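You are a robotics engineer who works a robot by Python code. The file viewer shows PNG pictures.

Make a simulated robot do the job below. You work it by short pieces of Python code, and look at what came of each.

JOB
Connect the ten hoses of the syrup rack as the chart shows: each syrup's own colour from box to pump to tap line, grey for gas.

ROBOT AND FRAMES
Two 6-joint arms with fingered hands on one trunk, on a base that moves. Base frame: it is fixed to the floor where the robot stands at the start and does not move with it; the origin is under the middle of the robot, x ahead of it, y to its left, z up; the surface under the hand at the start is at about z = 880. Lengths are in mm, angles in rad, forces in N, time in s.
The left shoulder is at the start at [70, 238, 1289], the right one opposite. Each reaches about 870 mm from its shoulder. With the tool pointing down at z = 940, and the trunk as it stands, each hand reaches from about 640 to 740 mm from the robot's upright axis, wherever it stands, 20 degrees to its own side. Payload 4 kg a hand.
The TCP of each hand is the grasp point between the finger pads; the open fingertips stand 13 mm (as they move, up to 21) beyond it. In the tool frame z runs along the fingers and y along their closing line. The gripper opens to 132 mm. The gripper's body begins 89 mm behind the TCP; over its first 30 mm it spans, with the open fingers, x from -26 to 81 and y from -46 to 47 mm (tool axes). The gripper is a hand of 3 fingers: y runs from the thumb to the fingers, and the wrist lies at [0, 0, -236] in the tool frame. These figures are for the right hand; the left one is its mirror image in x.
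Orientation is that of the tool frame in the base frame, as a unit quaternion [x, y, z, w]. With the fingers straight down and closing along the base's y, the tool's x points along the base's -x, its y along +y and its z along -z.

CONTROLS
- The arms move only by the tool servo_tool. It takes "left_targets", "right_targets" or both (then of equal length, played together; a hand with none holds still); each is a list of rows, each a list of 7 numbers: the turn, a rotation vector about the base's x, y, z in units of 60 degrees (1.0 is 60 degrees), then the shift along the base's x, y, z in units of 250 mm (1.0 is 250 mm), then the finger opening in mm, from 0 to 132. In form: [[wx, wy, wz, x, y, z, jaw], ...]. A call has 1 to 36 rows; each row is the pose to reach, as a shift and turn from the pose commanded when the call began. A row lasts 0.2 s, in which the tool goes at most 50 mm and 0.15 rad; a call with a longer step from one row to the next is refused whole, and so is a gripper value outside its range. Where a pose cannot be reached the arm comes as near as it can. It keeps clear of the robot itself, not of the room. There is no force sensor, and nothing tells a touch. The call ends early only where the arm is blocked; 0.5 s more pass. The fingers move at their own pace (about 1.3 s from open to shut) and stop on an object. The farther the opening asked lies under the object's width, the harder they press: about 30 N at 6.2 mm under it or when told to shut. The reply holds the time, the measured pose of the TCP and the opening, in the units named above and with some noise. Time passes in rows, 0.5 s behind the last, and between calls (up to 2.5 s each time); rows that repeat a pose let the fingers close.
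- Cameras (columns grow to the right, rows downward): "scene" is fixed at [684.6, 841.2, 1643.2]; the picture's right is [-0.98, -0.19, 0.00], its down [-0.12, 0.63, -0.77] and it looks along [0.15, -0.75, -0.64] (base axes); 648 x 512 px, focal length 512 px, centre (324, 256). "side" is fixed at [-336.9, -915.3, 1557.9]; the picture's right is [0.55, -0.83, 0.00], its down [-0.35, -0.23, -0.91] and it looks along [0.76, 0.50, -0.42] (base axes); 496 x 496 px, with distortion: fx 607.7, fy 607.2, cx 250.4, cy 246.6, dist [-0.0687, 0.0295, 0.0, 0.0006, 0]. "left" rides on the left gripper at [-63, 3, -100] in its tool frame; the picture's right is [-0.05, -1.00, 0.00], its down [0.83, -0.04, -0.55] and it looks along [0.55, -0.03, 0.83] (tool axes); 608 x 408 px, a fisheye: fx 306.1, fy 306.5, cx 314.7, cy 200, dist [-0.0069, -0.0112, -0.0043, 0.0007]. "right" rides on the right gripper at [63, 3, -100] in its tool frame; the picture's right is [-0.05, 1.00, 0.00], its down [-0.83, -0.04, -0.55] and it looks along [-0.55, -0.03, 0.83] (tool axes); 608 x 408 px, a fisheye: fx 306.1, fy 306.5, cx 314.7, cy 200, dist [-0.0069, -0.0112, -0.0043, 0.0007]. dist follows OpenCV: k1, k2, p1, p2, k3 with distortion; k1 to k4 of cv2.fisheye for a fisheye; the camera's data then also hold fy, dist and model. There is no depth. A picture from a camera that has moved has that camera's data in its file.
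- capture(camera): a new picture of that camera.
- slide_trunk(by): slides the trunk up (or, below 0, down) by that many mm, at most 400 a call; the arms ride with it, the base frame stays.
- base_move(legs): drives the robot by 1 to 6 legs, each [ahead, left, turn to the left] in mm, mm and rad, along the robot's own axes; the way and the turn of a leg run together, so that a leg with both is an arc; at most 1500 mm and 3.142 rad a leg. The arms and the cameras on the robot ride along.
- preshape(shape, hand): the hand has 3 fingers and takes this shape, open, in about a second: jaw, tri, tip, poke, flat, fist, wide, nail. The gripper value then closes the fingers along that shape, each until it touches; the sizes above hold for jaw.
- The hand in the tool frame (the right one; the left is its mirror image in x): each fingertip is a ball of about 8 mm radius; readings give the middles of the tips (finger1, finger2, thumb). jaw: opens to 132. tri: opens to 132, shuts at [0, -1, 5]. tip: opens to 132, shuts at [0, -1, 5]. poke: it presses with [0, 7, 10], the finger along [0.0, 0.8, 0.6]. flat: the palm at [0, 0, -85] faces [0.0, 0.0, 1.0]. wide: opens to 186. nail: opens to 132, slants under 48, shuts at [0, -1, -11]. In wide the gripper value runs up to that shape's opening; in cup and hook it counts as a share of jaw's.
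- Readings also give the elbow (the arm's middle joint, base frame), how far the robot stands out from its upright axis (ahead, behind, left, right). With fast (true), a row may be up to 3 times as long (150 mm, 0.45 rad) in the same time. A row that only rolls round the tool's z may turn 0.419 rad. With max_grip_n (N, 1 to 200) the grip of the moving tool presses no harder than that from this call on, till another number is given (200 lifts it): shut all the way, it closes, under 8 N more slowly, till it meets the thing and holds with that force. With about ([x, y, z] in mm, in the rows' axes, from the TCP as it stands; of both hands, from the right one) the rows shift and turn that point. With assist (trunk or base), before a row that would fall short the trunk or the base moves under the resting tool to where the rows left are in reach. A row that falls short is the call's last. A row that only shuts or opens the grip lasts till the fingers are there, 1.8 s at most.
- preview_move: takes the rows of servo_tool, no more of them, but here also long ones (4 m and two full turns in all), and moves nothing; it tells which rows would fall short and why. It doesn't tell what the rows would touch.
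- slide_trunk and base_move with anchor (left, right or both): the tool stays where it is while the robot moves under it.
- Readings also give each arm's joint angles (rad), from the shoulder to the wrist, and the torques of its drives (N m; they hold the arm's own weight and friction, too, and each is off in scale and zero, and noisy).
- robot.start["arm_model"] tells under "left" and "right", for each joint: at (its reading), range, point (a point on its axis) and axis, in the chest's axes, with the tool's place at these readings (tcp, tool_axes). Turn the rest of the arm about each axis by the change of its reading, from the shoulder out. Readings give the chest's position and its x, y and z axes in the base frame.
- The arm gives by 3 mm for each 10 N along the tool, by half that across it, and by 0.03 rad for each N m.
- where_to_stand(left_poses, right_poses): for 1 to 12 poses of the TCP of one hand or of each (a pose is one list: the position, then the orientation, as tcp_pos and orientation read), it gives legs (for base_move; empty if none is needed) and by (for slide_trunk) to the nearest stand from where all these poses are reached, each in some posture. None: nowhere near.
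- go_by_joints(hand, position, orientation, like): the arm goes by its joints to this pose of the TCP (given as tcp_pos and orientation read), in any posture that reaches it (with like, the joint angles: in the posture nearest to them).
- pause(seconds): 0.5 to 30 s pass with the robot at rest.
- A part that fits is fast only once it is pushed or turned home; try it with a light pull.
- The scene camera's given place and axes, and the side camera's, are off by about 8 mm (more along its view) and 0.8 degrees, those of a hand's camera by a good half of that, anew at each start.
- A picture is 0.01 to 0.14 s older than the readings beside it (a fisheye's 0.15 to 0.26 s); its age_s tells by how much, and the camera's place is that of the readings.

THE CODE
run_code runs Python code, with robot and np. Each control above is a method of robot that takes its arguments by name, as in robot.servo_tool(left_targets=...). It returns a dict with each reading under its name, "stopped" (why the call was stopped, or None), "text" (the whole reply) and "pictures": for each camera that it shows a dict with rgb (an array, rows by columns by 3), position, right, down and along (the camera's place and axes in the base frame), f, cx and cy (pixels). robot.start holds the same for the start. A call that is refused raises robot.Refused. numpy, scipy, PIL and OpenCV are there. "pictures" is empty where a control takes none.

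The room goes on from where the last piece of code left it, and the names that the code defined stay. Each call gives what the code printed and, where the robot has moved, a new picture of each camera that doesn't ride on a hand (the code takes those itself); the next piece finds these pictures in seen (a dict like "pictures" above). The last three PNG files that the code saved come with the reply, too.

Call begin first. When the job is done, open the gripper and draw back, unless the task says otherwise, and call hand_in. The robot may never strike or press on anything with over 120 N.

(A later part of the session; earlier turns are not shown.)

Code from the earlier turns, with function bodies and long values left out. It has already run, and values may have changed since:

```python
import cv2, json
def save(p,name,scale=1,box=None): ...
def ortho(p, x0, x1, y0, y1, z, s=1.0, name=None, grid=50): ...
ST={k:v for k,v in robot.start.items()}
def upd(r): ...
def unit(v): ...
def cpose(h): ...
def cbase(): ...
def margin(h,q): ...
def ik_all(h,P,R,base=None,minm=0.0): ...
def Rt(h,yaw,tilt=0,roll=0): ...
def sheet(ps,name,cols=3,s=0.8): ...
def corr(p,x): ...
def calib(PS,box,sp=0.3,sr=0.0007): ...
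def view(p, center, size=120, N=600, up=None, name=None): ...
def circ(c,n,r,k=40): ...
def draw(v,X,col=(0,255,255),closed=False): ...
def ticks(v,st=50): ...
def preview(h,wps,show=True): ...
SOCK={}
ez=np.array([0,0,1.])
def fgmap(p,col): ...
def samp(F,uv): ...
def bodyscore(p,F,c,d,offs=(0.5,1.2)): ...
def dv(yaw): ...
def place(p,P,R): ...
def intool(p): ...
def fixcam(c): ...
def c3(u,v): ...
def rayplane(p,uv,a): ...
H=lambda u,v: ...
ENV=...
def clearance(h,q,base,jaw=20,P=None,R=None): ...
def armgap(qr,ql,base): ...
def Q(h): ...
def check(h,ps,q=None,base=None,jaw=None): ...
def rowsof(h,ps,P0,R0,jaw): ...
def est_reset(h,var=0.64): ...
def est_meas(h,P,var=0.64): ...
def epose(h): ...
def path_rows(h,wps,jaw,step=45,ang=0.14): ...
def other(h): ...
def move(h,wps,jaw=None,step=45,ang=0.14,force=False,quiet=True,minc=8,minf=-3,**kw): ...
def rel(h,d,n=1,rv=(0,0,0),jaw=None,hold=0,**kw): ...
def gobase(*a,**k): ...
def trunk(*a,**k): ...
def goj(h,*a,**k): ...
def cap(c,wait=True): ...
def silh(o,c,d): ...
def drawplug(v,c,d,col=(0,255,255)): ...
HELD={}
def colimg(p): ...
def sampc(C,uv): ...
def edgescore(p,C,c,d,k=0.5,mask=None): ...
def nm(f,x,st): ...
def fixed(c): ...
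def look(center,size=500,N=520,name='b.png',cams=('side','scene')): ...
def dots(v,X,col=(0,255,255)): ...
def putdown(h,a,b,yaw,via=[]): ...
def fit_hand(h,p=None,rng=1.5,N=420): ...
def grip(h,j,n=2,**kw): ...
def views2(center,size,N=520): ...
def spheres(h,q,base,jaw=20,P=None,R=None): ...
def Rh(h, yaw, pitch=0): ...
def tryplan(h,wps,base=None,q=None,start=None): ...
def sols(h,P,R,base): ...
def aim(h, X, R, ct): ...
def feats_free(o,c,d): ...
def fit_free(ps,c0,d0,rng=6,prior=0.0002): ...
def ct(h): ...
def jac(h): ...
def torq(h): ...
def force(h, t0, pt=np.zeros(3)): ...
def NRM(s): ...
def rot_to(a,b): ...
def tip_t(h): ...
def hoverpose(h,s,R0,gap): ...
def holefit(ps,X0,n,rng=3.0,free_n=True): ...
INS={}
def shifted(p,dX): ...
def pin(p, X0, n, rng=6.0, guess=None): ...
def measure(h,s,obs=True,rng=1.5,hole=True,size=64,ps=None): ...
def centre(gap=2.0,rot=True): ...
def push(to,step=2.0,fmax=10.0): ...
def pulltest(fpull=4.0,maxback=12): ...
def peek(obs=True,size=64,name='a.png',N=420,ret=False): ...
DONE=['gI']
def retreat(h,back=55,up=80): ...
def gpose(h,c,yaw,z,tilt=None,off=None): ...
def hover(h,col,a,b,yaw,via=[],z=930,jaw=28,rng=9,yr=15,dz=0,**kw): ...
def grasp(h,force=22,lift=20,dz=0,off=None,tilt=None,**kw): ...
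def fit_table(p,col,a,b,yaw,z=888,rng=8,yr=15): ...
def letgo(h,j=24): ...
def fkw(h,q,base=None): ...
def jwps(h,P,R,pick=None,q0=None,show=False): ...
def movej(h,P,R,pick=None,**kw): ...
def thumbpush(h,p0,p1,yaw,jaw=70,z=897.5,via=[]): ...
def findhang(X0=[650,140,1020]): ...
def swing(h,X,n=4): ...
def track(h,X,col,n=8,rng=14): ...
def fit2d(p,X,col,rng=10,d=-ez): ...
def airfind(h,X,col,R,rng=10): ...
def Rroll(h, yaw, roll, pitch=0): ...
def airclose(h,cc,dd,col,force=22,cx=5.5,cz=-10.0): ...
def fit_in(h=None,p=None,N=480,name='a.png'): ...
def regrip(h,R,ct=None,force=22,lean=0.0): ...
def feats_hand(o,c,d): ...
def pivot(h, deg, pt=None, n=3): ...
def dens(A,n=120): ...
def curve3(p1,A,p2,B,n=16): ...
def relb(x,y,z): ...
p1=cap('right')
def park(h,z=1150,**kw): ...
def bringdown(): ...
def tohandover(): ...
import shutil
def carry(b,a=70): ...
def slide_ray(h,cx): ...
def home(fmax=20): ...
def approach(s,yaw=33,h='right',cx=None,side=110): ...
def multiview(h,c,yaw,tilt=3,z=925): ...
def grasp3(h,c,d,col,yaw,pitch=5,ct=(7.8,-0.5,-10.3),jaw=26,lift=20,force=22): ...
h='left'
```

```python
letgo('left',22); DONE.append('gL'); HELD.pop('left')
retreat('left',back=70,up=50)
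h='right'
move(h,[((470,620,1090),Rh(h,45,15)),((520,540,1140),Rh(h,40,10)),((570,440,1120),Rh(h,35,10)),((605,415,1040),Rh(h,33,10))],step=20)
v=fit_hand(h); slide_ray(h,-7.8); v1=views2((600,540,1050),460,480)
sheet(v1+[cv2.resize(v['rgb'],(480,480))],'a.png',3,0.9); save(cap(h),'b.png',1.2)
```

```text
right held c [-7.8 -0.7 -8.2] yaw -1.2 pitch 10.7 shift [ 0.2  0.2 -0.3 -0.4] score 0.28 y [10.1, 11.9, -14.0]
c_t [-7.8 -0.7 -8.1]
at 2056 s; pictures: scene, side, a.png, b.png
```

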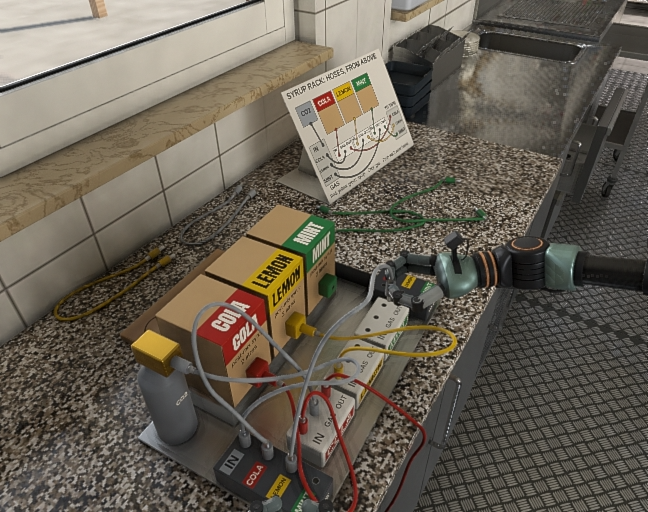

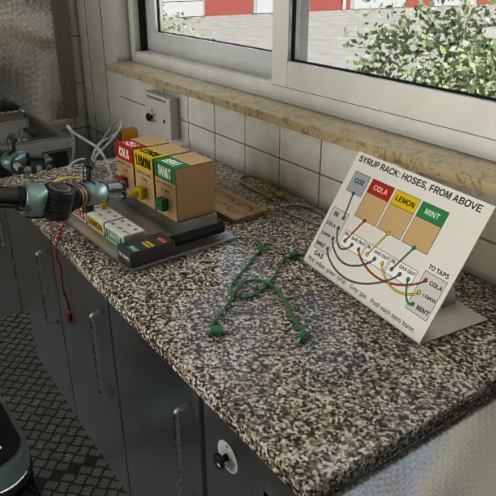

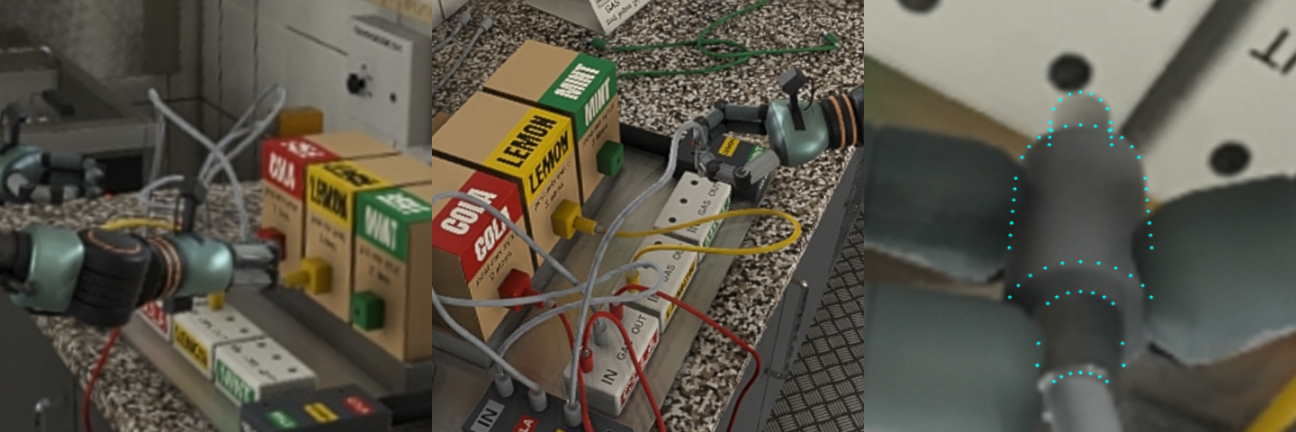

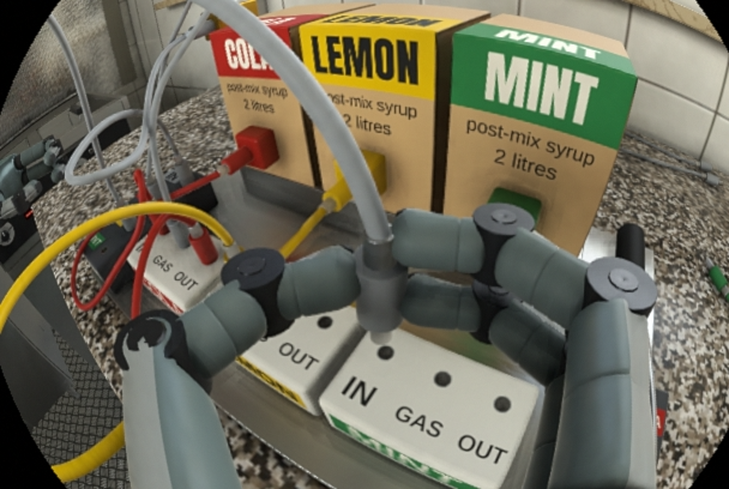

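```python
PH,RH=hoverpose(h,'lG',Rh(h,33,5),12); print(PH,RH[:,2]*100)
move(h,[(PH+[0,-88,10],RH),(PH+[0,-80,-5],RH)],step=12); move(h,[(PH+[0,-10,-5],RH),(PH+[0,6,-3],RH),(PH,RH)],step=6)
v=fit_hand(h); slide_ray(h,-8.0); measure(h,'lG',obs=False)
sheet([cv2.resize(v['rgb'],(480,480)),cv2.resize(cap(h)['rgb'],(715,480))[:,100:580],view(fixed('scene'),SOCK['lG']+[0,0,60],360,480,up=ez)],'b.png',3,0.9)
```

```text
[630.6 512.9 981.7] [ 82.6  53.3 -18.5]
right held c [-7.6 -0.7 -8. ] yaw -1.5 pitch 11.6 shift [-0.2  0.  -0.3 -1. ] score 0.24 y [10.1, 11.9, -14.0]
c_t [-8.  -0.8 -7.5]
pins [([0.5, -0.8, -0.0], np.float64(1.02))]
tip-hole [ 2.2 -0.6 11.2] axis err deg [1.  0.5 0. ] c_t [-8.  -0.8 -7.5] d_t [-97.9  -2.7  20.1]
at 2064 s; pictures: scene, side, a.png, b.png
```

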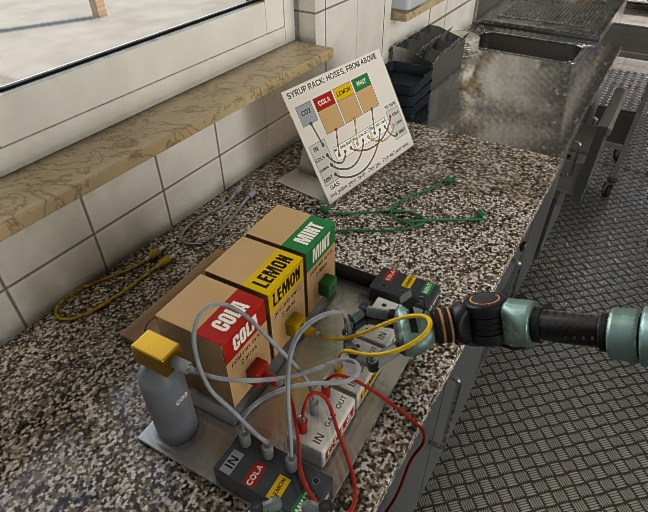

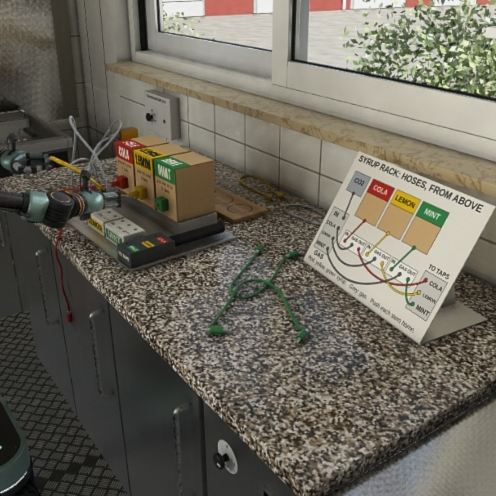

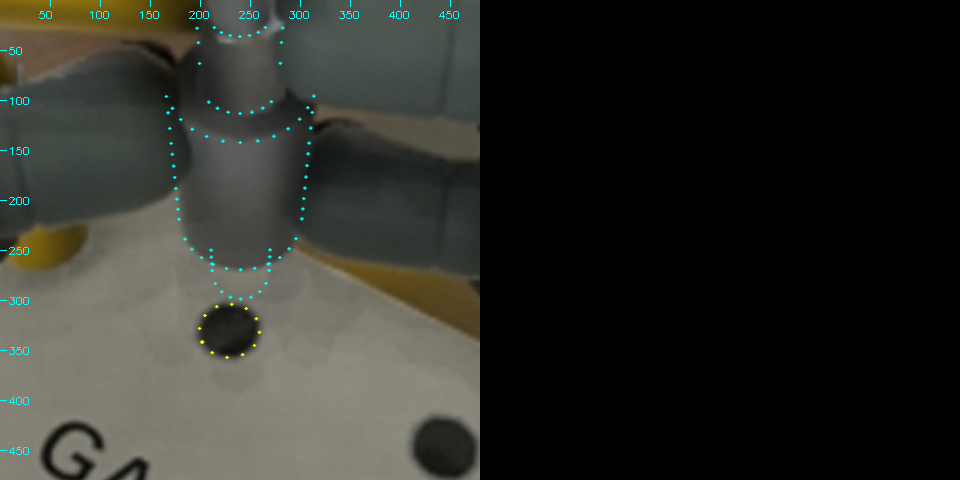

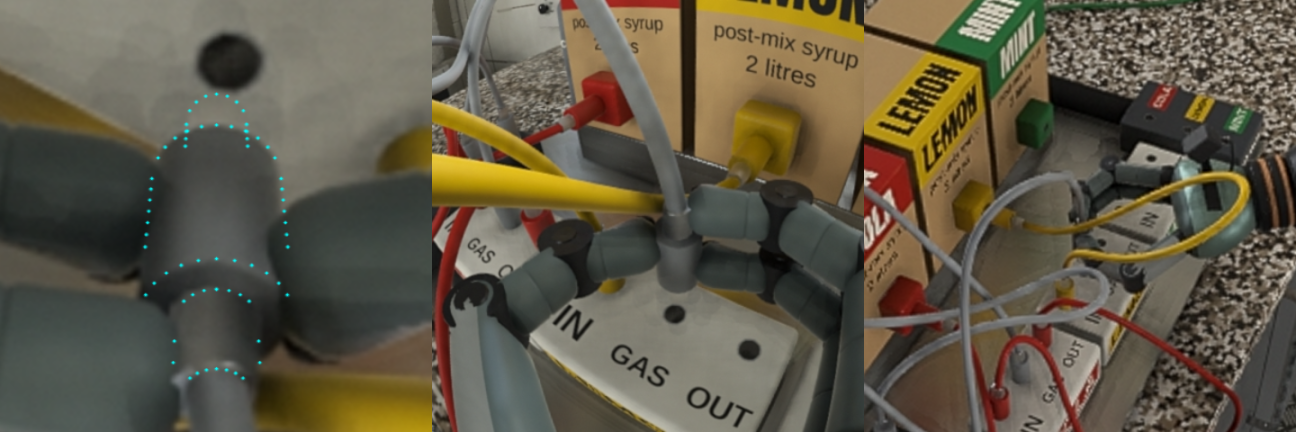

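```python
slide_ray(h,-8.4); measure(h,'lG',obs=False)
centre(3)
push(12,1.5,8)
fit_in();
```

```text
c_t [-8.4 -0.8 -7. ]
pins [([0.5, -0.8, -0.0], np.float64(1.02))]
tip-hole [ 2.5 -0.4 10.7] axis err deg [1.  0.5 0. ] c_t [-8.4 -0.8 -7. ] d_t [-97.9  -2.7  20.1]
-1.5/-1.3 F0.1 lat[0, 0, 0] | 0.0/0.2 F1.0 lat[2, 1, 0] | 1.5/1.1 F-0.0 lat[0, 0, 0] | 3.0/3.4 F1.1 lat[2, 1, 0] | 4.5/4.1 F1.5 lat[1, 2, 0] | 6.0/4.8 F2.1 lat[1, 1, 0] | 7.5/6.6 F4.8 lat[2, 3, 0] | 9.0/8.1 F4.3 lat[2, 2, 0] | 10.5/9.7 F4.1 lat[2, 2, 0] | 12.0/10.9 F4.3 lat[2, 2, 0]
depth 11.0 lean away 0.7 left -2.2 off 0.1 0.3 score 0.24 c_t [-8.8 -0.4 -6.8] d_t [-98.   -6.7  18.7]
at 2074 s; pictures: scene, side, a.png
```

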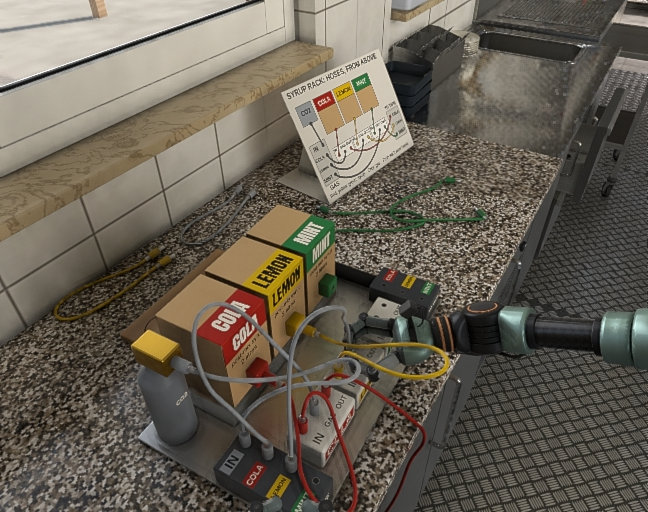

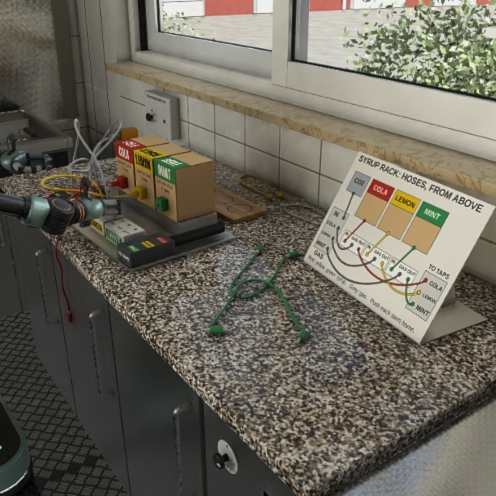

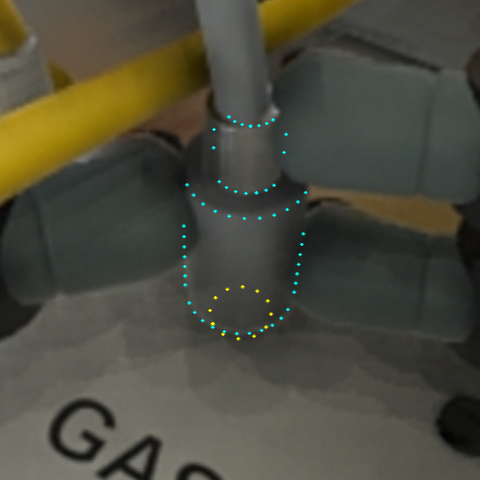

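```python
Rr=cpose(h)[1]; rel(h,-Rr[:,1]*0.5-Rr[:,2]*0.4)
push(29,1.5,20); v1=fit_in(name=None); pulltest(4,18); v2=fit_in(name=None); sheet([v1,v2],'a.png',2,1)
```

```text
13.5/11.4 F5.7 lat[1, 2, 0] | 15.0/11.4 F7.5 lat[2, 2, 0] | 16.5/11.9 F8.3 lat[0, 2, 0] | 18.0/13.5 F11.3 lat[2, 3, 0] | 19.5/14.1 F13.4 lat[2, 3, 0] | 21.0/16.2 F10.5 lat[1, 2, 0] | 22.5/16.7 F9.2 lat[0, 1, 0] | 24.0/17.8 F12.6 lat[3, 3, 0] | 25.5/17.9 F15.9 lat[3, 2, 0] | 27.0/18.1 F17.5 lat[3, 1, 0] | 28.5/18.2 F20.4 lat[4, 3, 0]
depth 16.2 lean away -1.1 left 0.4 off 0.0 -0.0 score 0.26 c_t [-6.3 -0.6 -8.6] d_t [-97.7  -2.4  21. ]
pull 26.5/18.1 F15.3 | 24.5/18.1 F15.3 | 22.5/17.9 F8.9 | 20.5/17.7 F6.6 | 18.5/17.6 F2.4 | 17.5/17.4 F-1.4 | 16.5/18.3 F-4.9
depth 17.5 lean away -0.8 left -0.0 off 0.1 0.2 score 0.25 c_t [-8.2 -0.7 -7. ] d_t [-97.7  -2.8  21.3]
at 2084 s; pictures: scene, side, a.png
```

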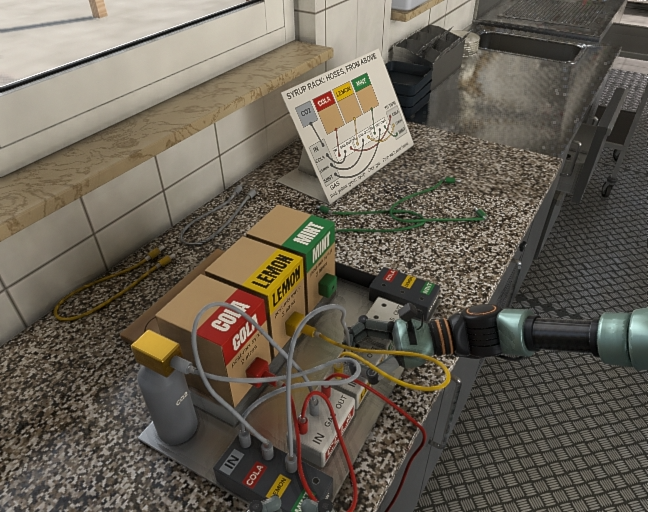

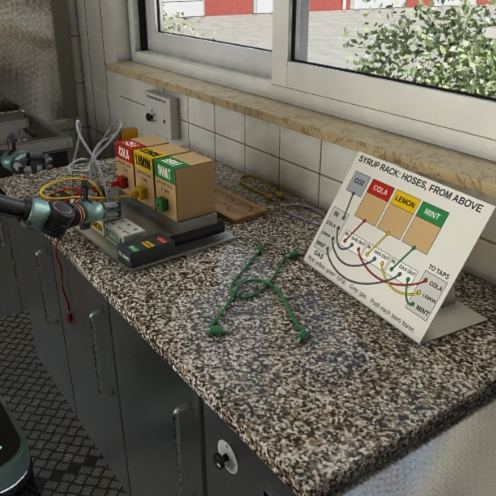

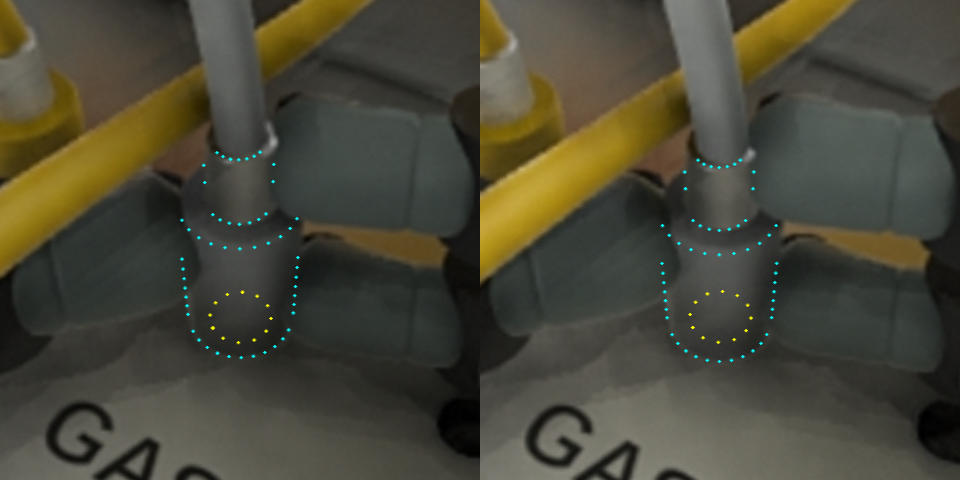

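```python
letgo(h,22); DONE.append('lG'); HELD.pop(h)
retreat(h,back=55,up=3)
P,R=epose(h); move(h,[(P+np.array([-10,-110,10]),Rh(h,35,10))],step=15)
pr=cap(h); sheet([view(pr,np.array([620,540,960.]),180,520,up=ez)]+views2((600,560,1020),480,520),'a.png',3,0.9)
a=np.array(ortho(fixed('scene'),860,1220,0,760,886,1.5)); b=np.array(ortho(fixed('side'),860,1220,0,760,886,1.5)); sheet([a,b],'b.png',1,1)
```

```text
at 2093 s; pictures: scene, side, a.png, b.png
```

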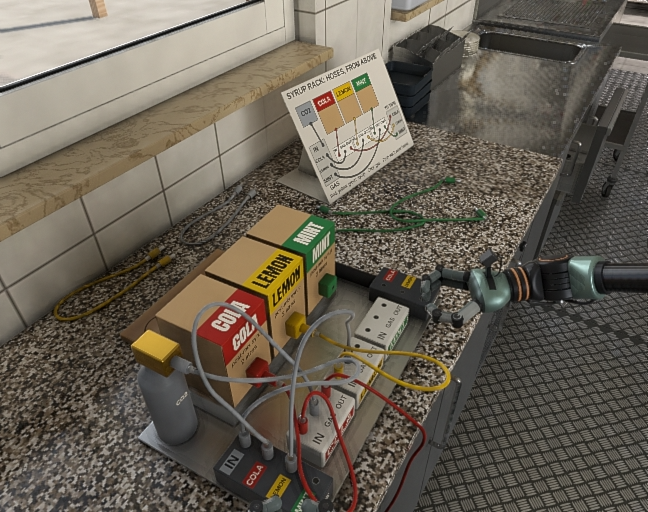

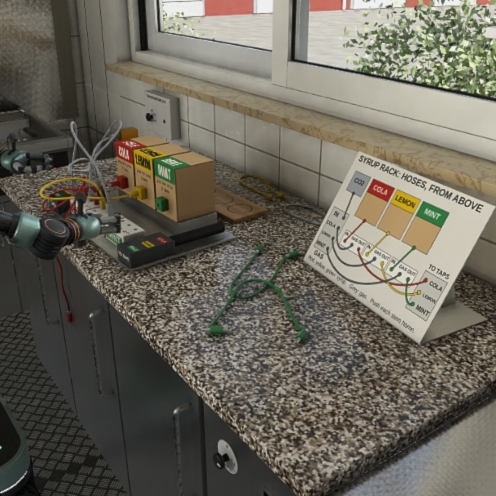

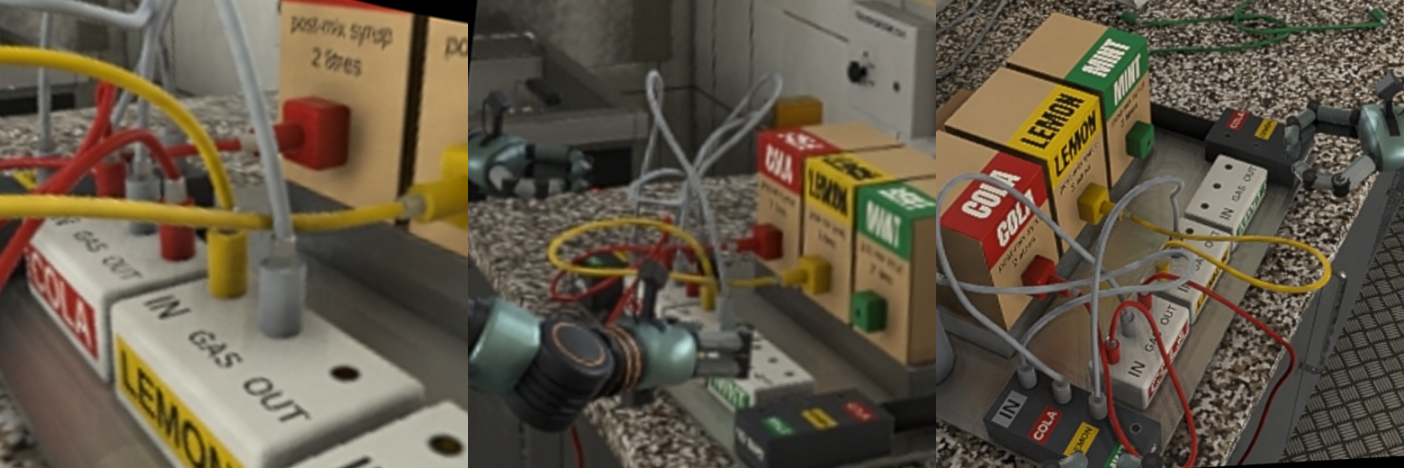

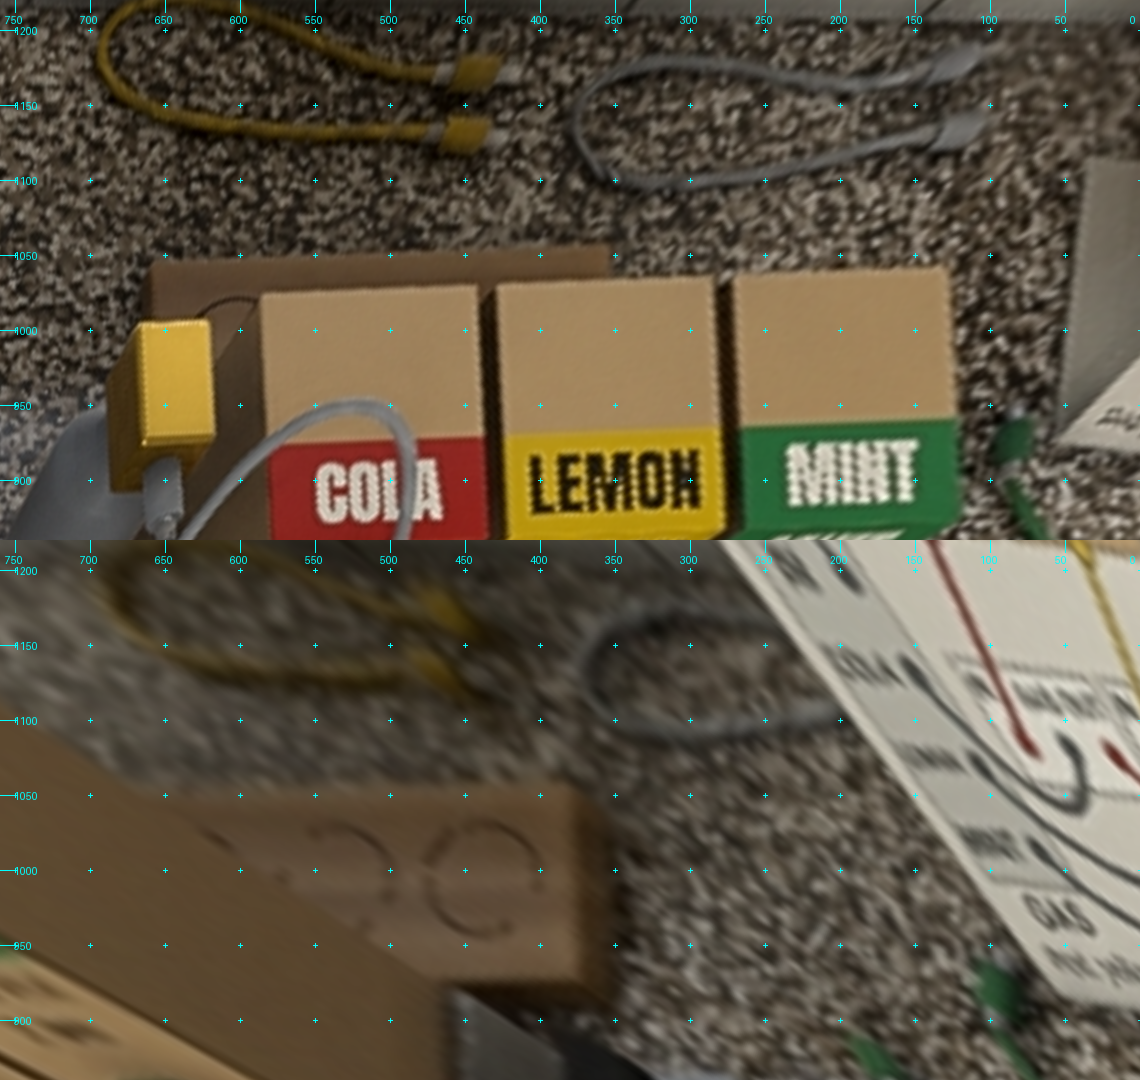

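```python
print(DONE, HELD)
print(cbase(), cpose('left'), cpose('right'))
```

```text
['gI', 'CO2', 'cI', 'bC', 'gC', 'cG', 'cO', 'lI', 'bL', 'gL', 'lG'] {}
[  67.   693.9   -0.  1488. ] (array([ 551.3,  781.5, 1009.7]), array([[-0. ,  0.8,  0.6],
       [ 0.1,  0.6, -0.8],
       [-1. , -0. , -0.1]])) (array([551.6, 360.5, 984.6]), array([[ 0.1,  0.6,  0.8],
       [ 0.1, -0.8,  0.6],
       [ 1. , -0. , -0.2]]))
at 2093 s; pictures: none, as the robot has not moved
```

```python
p=fixed('scene'); q=fixed('side')
save(p,'a.png',scale=2); save(q,'b.png',scale=2)
ortho(p,440,1240,-450,900,888,s=0.9,name='c.png')
```

```text
at 2093 s; pictures: a.png, b.png, c.png
```

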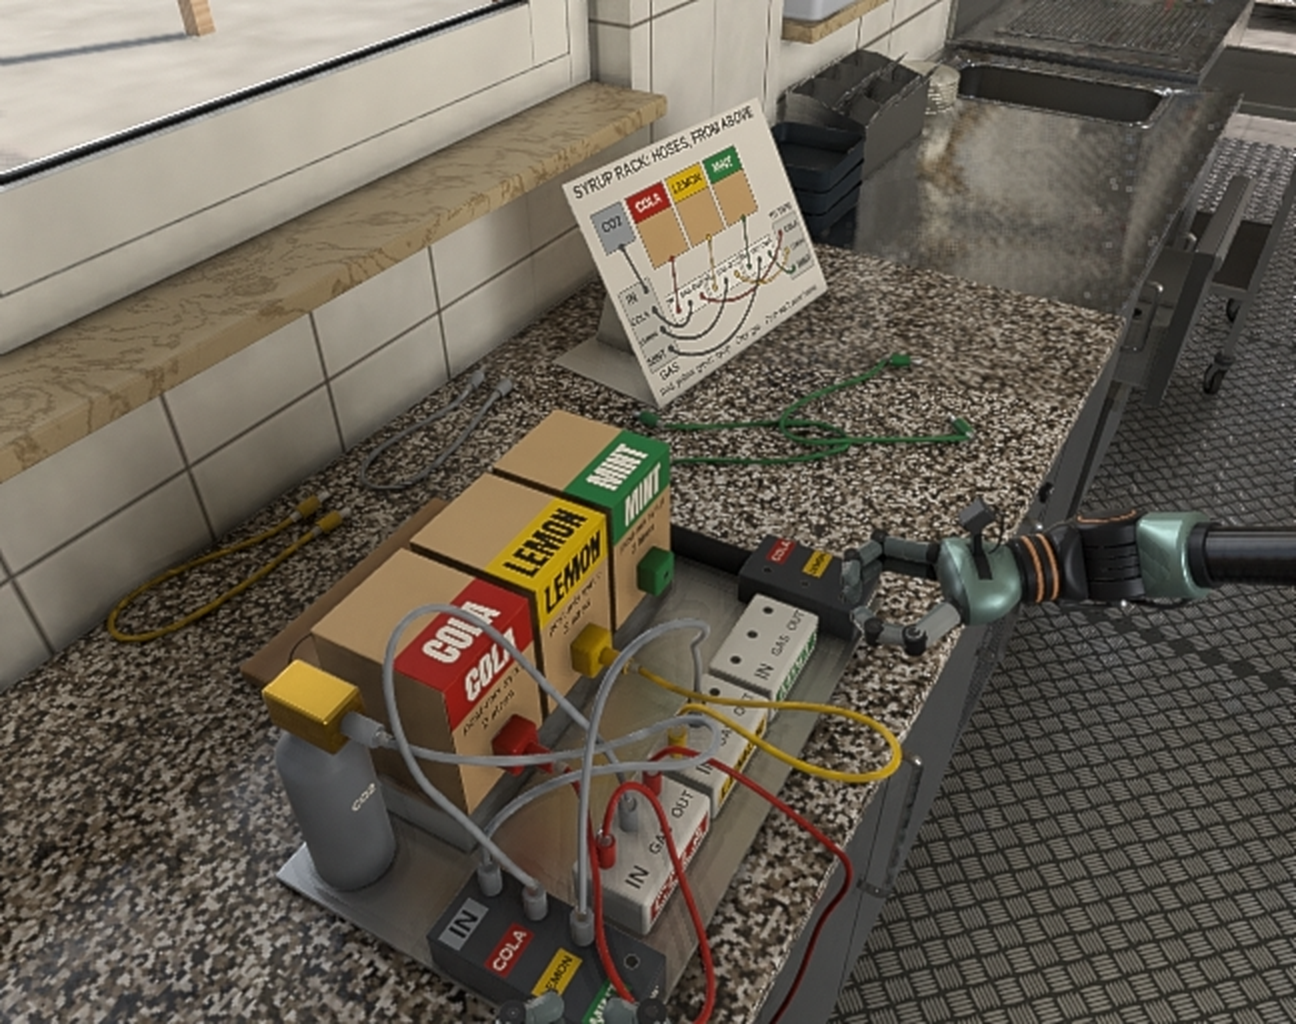

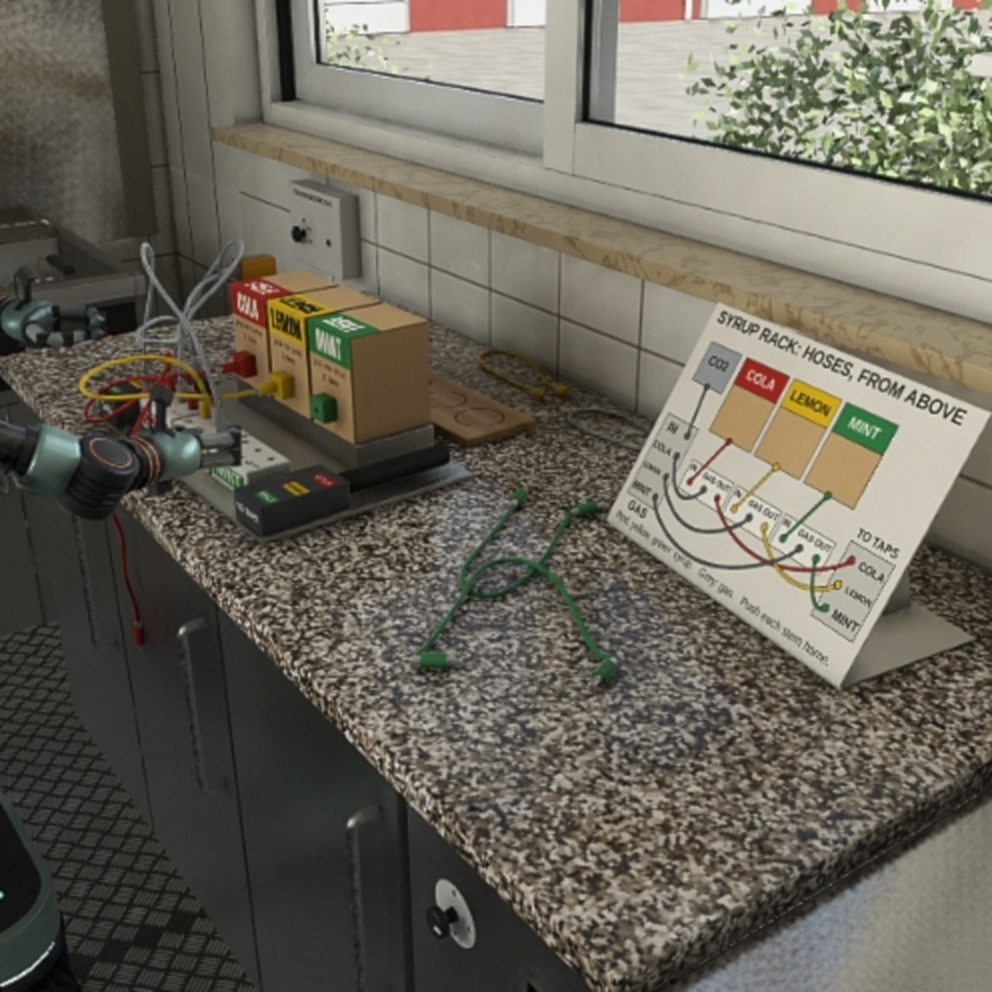

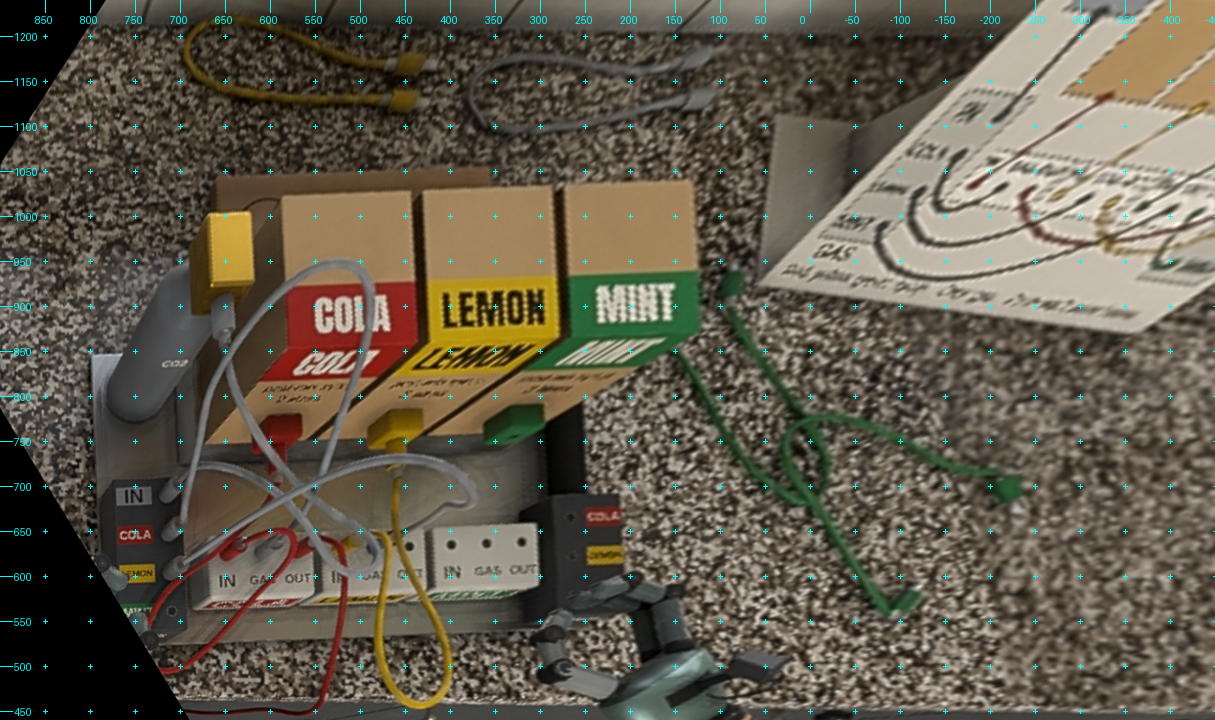

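```python
for uv in [(290/2,180/2),(340/2,197/2),(342/2,282/2),(358/2,197/2),(360/2,278/2)]:
    print(uv,[np.round(rayplane(q,uv,a)) for a in (1212,1170)])
```

```text
(145.0, 90.0) [array([1212., 1454., 1071.]), array([1170., 1370., 1088.])]
(170.0, 98.5) [array([1212., 1233., 1069.]), array([1170., 1157., 1086.])]
(171.0, 141.0) [array([1212., 1244.,  888.]), array([1170., 1167.,  911.])]
(179.0, 98.5) [array([1212., 1159., 1080.]), array([1170., 1085., 1097.])]
(180.0, 139.0) [array([1212., 1166.,  913.]), array([1170., 1092.,  935.])]
at 2093 s; pictures: none, as the robot has not moved
```

```python
ENV['wallbox']=([1160,1150,900],[1212,1400,1100])
ENV['loops']=([560,480,930],[800,730,1195])
path=[((1165,640),0),((1165,685),0),((1140,780),0),((1090,880),0),((1000,970),0)]
res=[]
for bb in (500,600,700,800,850,900):
  for tz in (1300,1340,1380,1420):
    for tilt in (25,35,45):
      for yaw in (-30,-15,0,15):
        base=np.array([250,bb,np.pi/2,tz]); R=Rt('right',yaw,tilt); ok=True; worst=999; mm=9
        for (a,b),_ in path[:4]:
            P=np.array([a,b,896.]); s=ik_all('right',P,R,base)
            if not s: ok=False; break
            c=[(clearance('right',qq,base,0,P,R)[0][0],margin('right',qq)) for qq in s]; c=max(c); worst=min(worst,c[0]); mm=min(mm,c[1])
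        if ok: res.append((worst,round(mm,2),bb,tz,tilt,yaw))
res.sort(reverse=True); print(len(res)); 
for r in res[:25]: print(r)
```

```text
32
(-4.8, np.float64(0.11), 600, 1340, 25, 15)
(-11.6, np.float64(0.13), 700, 1380, 45, -15)
(-14.3, np.float64(0.05), 700, 1380, 45, 0)
(-21.9, np.float64(0.23), 600, 1380, 35, 15)
(-23.1, np.float64(0.37), 700, 1380, 35, -30)
(-32.9, np.float64(0.06), 600, 1340, 25, 0)
(-37.9, np.float64(0.39), 700, 1420, 45, -15)
(-38.0, np.float64(0.14), 600, 1380, 45, 15)
(-40.7, np.float64(0.03), 700, 1380, 45, -30)
(-43.0, np.float64(0.29), 700, 1420, 45, 0)
(-47.0, np.float64(0.33), 600, 1420, 35, 0)
(-48.0, np.float64(0.43), 600, 1420, 45, 15)
(-50.1, np.float64(0.29), 600, 1380, 35, -30)
(-59.8, np.float64(0.46), 600, 1420, 45, -15)
(-62.0, np.float64(0.52), 600, 1420, 45, 0)
(-62.0, np.float64(0.43), 500, 1420, 45, 15)
(-62.0, np.float64(0.15), 600, 1380, 45, 0)
(-62.7, np.float64(0.23), 600, 1340, 25, -15)
(-66.8, np.float64(0.0), 600, 1380, 45, -30)
(-67.3, np.float64(0.44), 500, 1380, 35, 0)
(-71.8, np.float64(0.51), 500, 1380, 35, 15)
(-74.3, np.float64(0.37), 500, 1340, 25, 0)
(-77.2, np.float64(0.27), 600, 1340, 45, -30)
(-78.2, np.float64(0.27), 600, 1340, 35, -30)
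(-80.0, np.float64(0.52), 500, 1380, 45, 0)
at 2093 s; pictures: none, as the robot has not moved
```

```python
res=[]
for bb in (650,700,750,800,850):
  for tz in (1280,1310,1340,1370,1400):
    for tilt in (25,35,45,52):
      for yaw in (-45,-30,-15,0):
        base=np.array([250,bb,np.pi/2,tz]); R=Rt('right',yaw,tilt)
        P=np.array([1165,662,896.]); s=ik_all('right',P,R,base)
        for qq in s:
            c=clearance('right',qq,base,0,P,R)[0]; res.append((c[0],round(float(margin('right',qq)),2),bb,tz,tilt,yaw,c[1],c[2],np.round(qq,2).tolist()))
res.sort(reverse=True); print(len(res))
for r in res[:25]: print(r)
```

```text
175
(20.9, 0.01, 850, 1310, 35, -30, 'co2', 'fore', [2.96, 1.99, 0.0, 0.47, 1.98, 0.68, 1.51])
(20.9, 0.01, 850, 1310, 35, -30, 'co2', 'fore', [2.96, 1.99, 0.0, 0.47, -1.17, -0.68, -1.64])
(9.7, 0.06, 650, 1370, 35, 0, 'loops', 'fore', [-1.09, 1.25, 0.0, 0.75, 2.0, -0.2, -0.98])
(9.7, 0.06, 650, 1370, 35, 0, 'loops', 'fore', [-1.09, 1.25, 0.0, 0.75, -1.14, 0.2, 2.16])
(8.5, 0.04, 800, 1280, 25, -15, 'loops', 'upper', [2.93, 1.91, 0.0, 0.46, 2.05, 0.95, 1.25])
(8.5, 0.04, 800, 1280, 25, -15, 'loops', 'upper', [2.93, 1.91, 0.0, 0.46, -1.09, -0.95, -1.89])
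(7.8, 0.03, 800, 1280, 25, -30, 'sill', 'fore', [2.94, 1.9, 0.0, 0.39, 1.85, 0.92, 1.66])
(7.8, 0.03, 800, 1280, 25, -30, 'sill', 'fore', [2.94, 1.9, 0.0, 0.39, -1.29, -0.92, -1.48])
(5.6, 0.35, 850, 1340, 52, -45, 'counter', 'cam', [-0.78, 1.07, 0.0, 0.38, 0.99, -0.58, 0.15])
(5.6, 0.02, 850, 1340, 52, -45, 'counter', 'cam', [-0.78, 1.07, 0.0, 0.38, -2.15, 0.58, -2.99])
(5.5, 0.12, 650, 1340, 35, -30, 'loops', 'upper', [-1.03, 1.36, 0.0, 0.74, 1.55, -0.58, -0.09])
(4.9, 0.19, 650, 1370, 35, -15, 'loops', 'fore', [-0.96, 1.25, 0.0, 0.73, 1.48, -0.4, -0.35])
(4.9, 0.19, 650, 1370, 35, -15, 'loops', 'fore', [-0.96, 1.25, 0.0, 0.73, -1.66, 0.4, 2.79])
(3.6, 0.1, 850, 1310, 35, -15, 'co2', 'fore', [2.86, 2.03, 0.0, 0.5, 2.35, 0.76, 1.05])
(3.6, 0.1, 850, 1310, 35, -15, 'co2', 'fore', [2.86, 2.03, 0.0, 0.5, -0.79, -0.76, -2.09])
(3.3, 0.01, 850, 1340, 45, -30, 'loops', 'fore', [-1.14, 1.09, 0.0, 0.59, 1.4, -0.27, -0.1])
(3.2, 0.32, 850, 1370, 52, -30, 'co2', 'fore', [-0.83, 0.98, 0.0, 0.42, 0.76, -0.31, 0.23])
(3.2, 0.09, 850, 1370, 52, -30, 'co2', 'fore', [-0.83, 0.98, 0.0, 0.42, -2.38, 0.31, -2.91])
(3.0, 0.0, 650, 1370, 45, 0, 'board', 'cam', [-1.15, 1.23, 0.0, 0.89, 0.2, -0.2, 0.84])
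(2.0, 0.11, 700, 1370, 35, -15, 'loops', 'fore', [-1.04, 1.21, 0.0, 0.68, 1.71, -0.32, -0.56])
(2.0, 0.11, 700, 1370, 35, -15, 'loops', 'fore', [-1.04, 1.21, 0.0, 0.68, -1.43, 0.32, 2.58])
(0.4, 0.05, 700, 1370, 35, 0, 'loops', 'fore', [-1.1, 1.18, 0.0, 0.66, 2.47, -0.2, -1.51])
(0.4, 0.05, 700, 1370, 35, 0, 'loops', 'fore', [-1.1, 1.18, 0.0, 0.66, -0.67, 0.2, 1.63])
(-0.2, 0.0, 850, 1340, 52, -30, 'loops', 'fore', [-1.15, 1.08, 0.0, 0.68, 0.73, -0.34, 0.57])
(-0.2, 0.0, 850, 1340, 52, -30, 'loops', 'fore', [-1.15, 1.08, 0.0, 0.68, -2.41, 0.34, -2.57])
at 2093 s; pictures: none, as the robot has not moved
```

```python
import time
t=time.time(); res=[]
for h,hd in (('right',np.pi/2),('left',-np.pi/2)):
 for bb in (300,400,500,600,700,800,900,1000):
  for tz in (1290,1330,1370,1410):
    for tilt in (30,40,50):
      for yaw in (-50,-25,0,25,50):
        base=np.array([250,bb,hd,tz]); R=Rt(h,yaw,tilt)
        P=np.array([1165,655,896.]); s=ik_all(h,P,R,base)
        for qq in s:
            c=clearance(h,qq,base,0,P,R)[0]; res.append((c[0],round(float(margin(h,qq)),2),h,bb,tz,tilt,yaw,c[1],c[2],np.round(qq,2).tolist()))
res.sort(reverse=True); print(len(res),time.time()-t)
for r in res[:22]: print(r)
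```

```text
318 56.96650218963623
(28.4, 0.28, 'left', 900, 1290, 30, -25, 'sill', 'fore', [-0.87, 1.52, 0.0, 0.76, 2.17, -0.47, -1.41])
(28.4, 0.28, 'left', 900, 1290, 30, -25, 'sill', 'fore', [-0.87, 1.52, 0.0, 0.76, -0.97, 0.47, 1.73])
(28.0, 0.32, 'left', 900, 1290, 30, -25, 'sill', 'fore', [-0.84, 1.51, 0.0, 0.76, 2.12, -0.48, -1.4])
(28.0, 0.32, 'left', 900, 1290, 30, -25, 'sill', 'fore', [-0.84, 1.51, 0.0, 0.76, -1.03, 0.48, 1.75])
(23.7, 0.39, 'left', 900, 1330, 40, -50, 'sill', 'fore', [-0.31, 1.2, 0.0, 0.43, 2.36, -0.59, -2.55])
(23.7, 0.39, 'left', 900, 1330, 40, -50, 'sill', 'fore', [-0.31, 1.2, 0.0, 0.43, -0.78, 0.59, 0.59])
(23.6, 0.22, 'left', 900, 1290, 40, -50, 'sill', 'fore', [-0.93, 1.43, 0.0, 0.68, -0.02, 0.46, 0.43])
(20.7, 0.55, 'left', 900, 1330, 30, -25, 'loops', 'upper', [-0.26, 1.25, 0.0, 0.58, 1.54, -0.64, -1.42])
(20.7, 0.55, 'left', 900, 1330, 30, -25, 'loops', 'upper', [-0.26, 1.25, 0.0, 0.58, -1.61, 0.64, 1.72])
(18.9, 0.06, 'left', 800, 1330, 30, 0, 'loops', 'upper', [-1.1, 1.5, 0.0, 0.81, 1.96, -0.4, -0.73])
(18.9, 0.06, 'left', 800, 1330, 30, 0, 'loops', 'upper', [-1.1, 1.5, 0.0, 0.81, -1.18, 0.4, 2.41])
(13.2, 0.68, 'left', 1000, 1290, 40, -25, 'board', 'cam', [-0.02, 1.2, 0.0, 0.72, 1.0, -0.63, -1.05])
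(13.2, 0.68, 'left', 1000, 1290, 40, -25, 'board', 'cam', [-0.02, 1.2, 0.0, 0.72, -2.14, 0.63, 2.09])
(13.2, 0.59, 'left', 900, 1370, 40, -25, 'board', 'cam', [-0.3, 1.14, 0.0, 0.63, 1.34, -0.37, -1.26])
(13.2, 0.59, 'left', 900, 1370, 40, -25, 'board', 'cam', [-0.3, 1.14, 0.0, 0.63, -1.8, 0.37, 1.88])
(13.2, 0.48, 'left', 900, 1330, 40, -25, 'board', 'cam', [-0.67, 1.33, 0.0, 0.84, 1.45, -0.29, -0.96])
(13.2, 0.48, 'left', 900, 1330, 40, -25, 'board', 'cam', [-0.67, 1.33, 0.0, 0.84, -1.69, 0.29, 2.18])
(13.2, 0.46, 'left', 900, 1290, 40, 0, 'board', 'cam', [-0.69, 1.47, 0.0, 0.95, 1.06, -0.64, -0.13])
(13.2, 0.03, 'left', 700, 1370, 40, 0, 'board', 'cam', [-1.12, 1.29, 0.0, 0.88, 0.94, -0.18, 0.13])
(12.6, 0.7, 'left', 900, 1290, 30, 0, 'loops', 'upper', [-0.28, 1.33, 0.0, 0.74, 1.18, -0.84, -0.64])
(12.6, 0.5, 'left', 900, 1290, 30, 0, 'loops', 'upper', [-0.28, 1.33, 0.0, 0.74, -1.96, 0.84, 2.5])
(12.5, 0.77, 'left', 900, 1330, 40, 0, 'loops', 'fore', [-0.28, 1.21, 0.0, 0.81, 0.77, -0.73, -0.33])
at 2093 s; pictures: none, as the robot has not moved
```

```python
for bb,tz,tilt,yaw in ((900,1310,30,-25),(930,1300,30,-25),(950,1290,30,-25),(930,1310,33,-25),(930,1310,30,-15),(900,1300,30,-35)):
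    base=np.array([250,bb,-np.pi/2,tz]); R=Rt('left',yaw,tilt); P=np.array([1165,650,896.])
    s=[x for x in ik_all('left',P,R,base) if x[5]<0]
    print(bb,tz,tilt,yaw,[np.round(x,2).tolist() for x in s])
    if not s: continue
    tryplan('left',[([1130,660,950],R),([1000,800,1000],Rt('left',yaw,tilt))],base,s[0],(P,R))
    tryplan('left',[([1165,685,896],R),([1140,780,896],Rt('left',-10,tilt)),([1090,880,896],Rt('left',0,25)),([1000,970,896],Rt('left',0,15))],base,s[0],(P,R))
print(robot.start['arm_model']['left'] if False else [ (j['range']) for j in robot.start['arm_model']['left']['joints']] if 'joints' in robot.start['arm_model']['left'] else robot.start['arm_model']['left'].keys())
print({k:v for k,v in ST.items() if 'stand' in k or 'out' in k})
```

```text
900 1310 30 -25 [[-0.41, 1.33, 0.0, 0.67, 1.64, -0.62, -1.35]]
left margin -9 jump 0 [-0.41, 1.33, 0.0, 0.67, 1.64, -0.62, -1.35] [(999,), (999,)]
left margin -9 jump 1 [-0.87, 1.46, 0.0, 0.74, 2.2, -0.44, -1.5] [(28.1, 'sill', 'fore'), (11.3, 'counter', 'finger')]
930 1300 30 -25 [[-0.15, 1.28, 0.0, 0.62, 1.4, -0.73, -1.33]]
left margin -9 jump 0 [-0.15, 1.28, 0.0, 0.62, 1.4, -0.73, -1.33] [(999,), (999,)]
left margin -9 jump 1 [-0.6, 1.41, 0.0, 0.72, 1.83, -0.56, -1.35] [(28.2, 'sill', 'fore'), (11.3, 'counter', 'finger')]
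950 1290 30 -25 [[0.0, 1.25, 0.0, 0.58, 1.26, -0.79, -1.34]]
left margin -9 jump 0 [0.0, 1.25, 0.0, 0.58, 1.26, -0.79, -1.34] [(999,), (999,)]
left margin -9 jump 1 [-0.44, 1.38, 0.0, 0.71, 1.66, -0.64, -1.3] [(28.2, 'sill', 'fore'), (11.3, 'counter', 'finger')]
930 1310 33 -25 [[-0.25, 1.28, 0.0, 0.68, 1.4, -0.63, -1.25]]
left margin -9 jump 0 [-0.25, 1.28, 0.0, 0.68, 1.4, -0.63, -1.25] [(999,), (999,)]
left margin -9 jump 1 [-0.66, 1.4, 0.0, 0.77, 1.8, -0.46, -1.27] [(35.0, 'board', 'cam'), (10.4, 'counter', 'finger')]
930 1310 30 -15 [[-0.0, 1.21, 0.0, 0.58, 1.12, -0.79, -1.09]]
left margin -9 jump 0 [-0.0, 1.21, 0.0, 0.58, 1.12, -0.79, -1.09] [(999,), (999,)]
left margin -9 jump 1 [-0.39, 1.33, 0.0, 0.71, 1.43, -0.67, -1.02] [(33.5, 'board', 'cam'), (11.3, 'counter', 'finger')]
900 1300 30 -35 [[-0.49, 1.36, 0.0, 0.63, 1.96, -0.61, -1.73]]
left margin -9 jump 0 [-0.49, 1.36, 0.0, 0.63, 1.96, -0.61, -1.73] [(999,), (999,)]
left margin -9 jump 1 [-1.0, 1.5, 0.0, 0.7, 2.69, -0.47, -2.01] [(17.8, 'sill', 'fore'), (11.3, 'counter', 'finger')]
dict_keys(['at', 'range', 'point', 'axis', 'slides', 'tcp', 'tool_axes'])
{'stands out': [516.0, 263.0, 340.0, 522.0], "right joints allow a turn about the tool's z of": [3.491, -2.443], "left joints allow a turn about the tool's z of": [2.618, -3.316], 'right hand out of reach, approached as far as the arm can': "row 1 (row 1: the arm would meet the robot's body; short by 9.0 mm and 0.122 rad)"}
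at 2093 s; pictures: none, as the robot has not moved
```

```python
del ENV['loops']
move('left',[([500,830,1060],Rh('left',-50,8))])
move('right',[([510,330,1080],Rh('right',35,10))])
gobase(-60,700,0)
move('left',[([420,880,1200],Rh('left',-10,20)),([380,1050,1250],Rh('left',50,35))])
p1=cap('left'); save(p1,'a.png',scale=2)
print(cbase(),ST['stands out'])
```

```text
right at [ 510.2  335.3 1082.7] err [0.2 5.3 2.7] 0.005 gap 21.2 q [-0.55, 0.86, 0.0, 1.63, 2.86, -0.63, -0.65] [(124.0, 'counter', 'hand'), (69.0, 'taps', 'finger')]
base [-61.  696.2] 0.0 1489
Traceback (most recent call last):
  File "code229", line 5, in <module>
    move('left',[([420,880,1200],Rh('left',-10,20)),([380,1050,1250],Rh('left',50,35))])
    ~~~~^^^^^^^^^^^^^^^^^^^^^^^^^^^^^^^^^^^^^^^^^^^^^^^^^^^^^^^^^^^^^^^^^^^^^^^^^^^^^^^^
  File "code28", line 24, in move
    if mm<0.0: raise Exception(f'path out of reach: margin {mm} at {j}/{len(ps)} q {np.round(q,2).tolist()}')
               ^^^^^^^^^^^^^^^^^^^^^^^^^^^^^^^^^^^^^^^^^^^^^^^^^^^^^^^^^^^^^^^^^^^^^^^^^^^^^^^^^^^^^^^^^^^^^^
Exception: path out of reach: margin -0.1240952490864416 at 0.37287571115157647/14 q [-0.06, -0.36, 0.0, 2.46, -0.9, -1.44, 1.92]
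at 2098 s; pictures: scene, side
```

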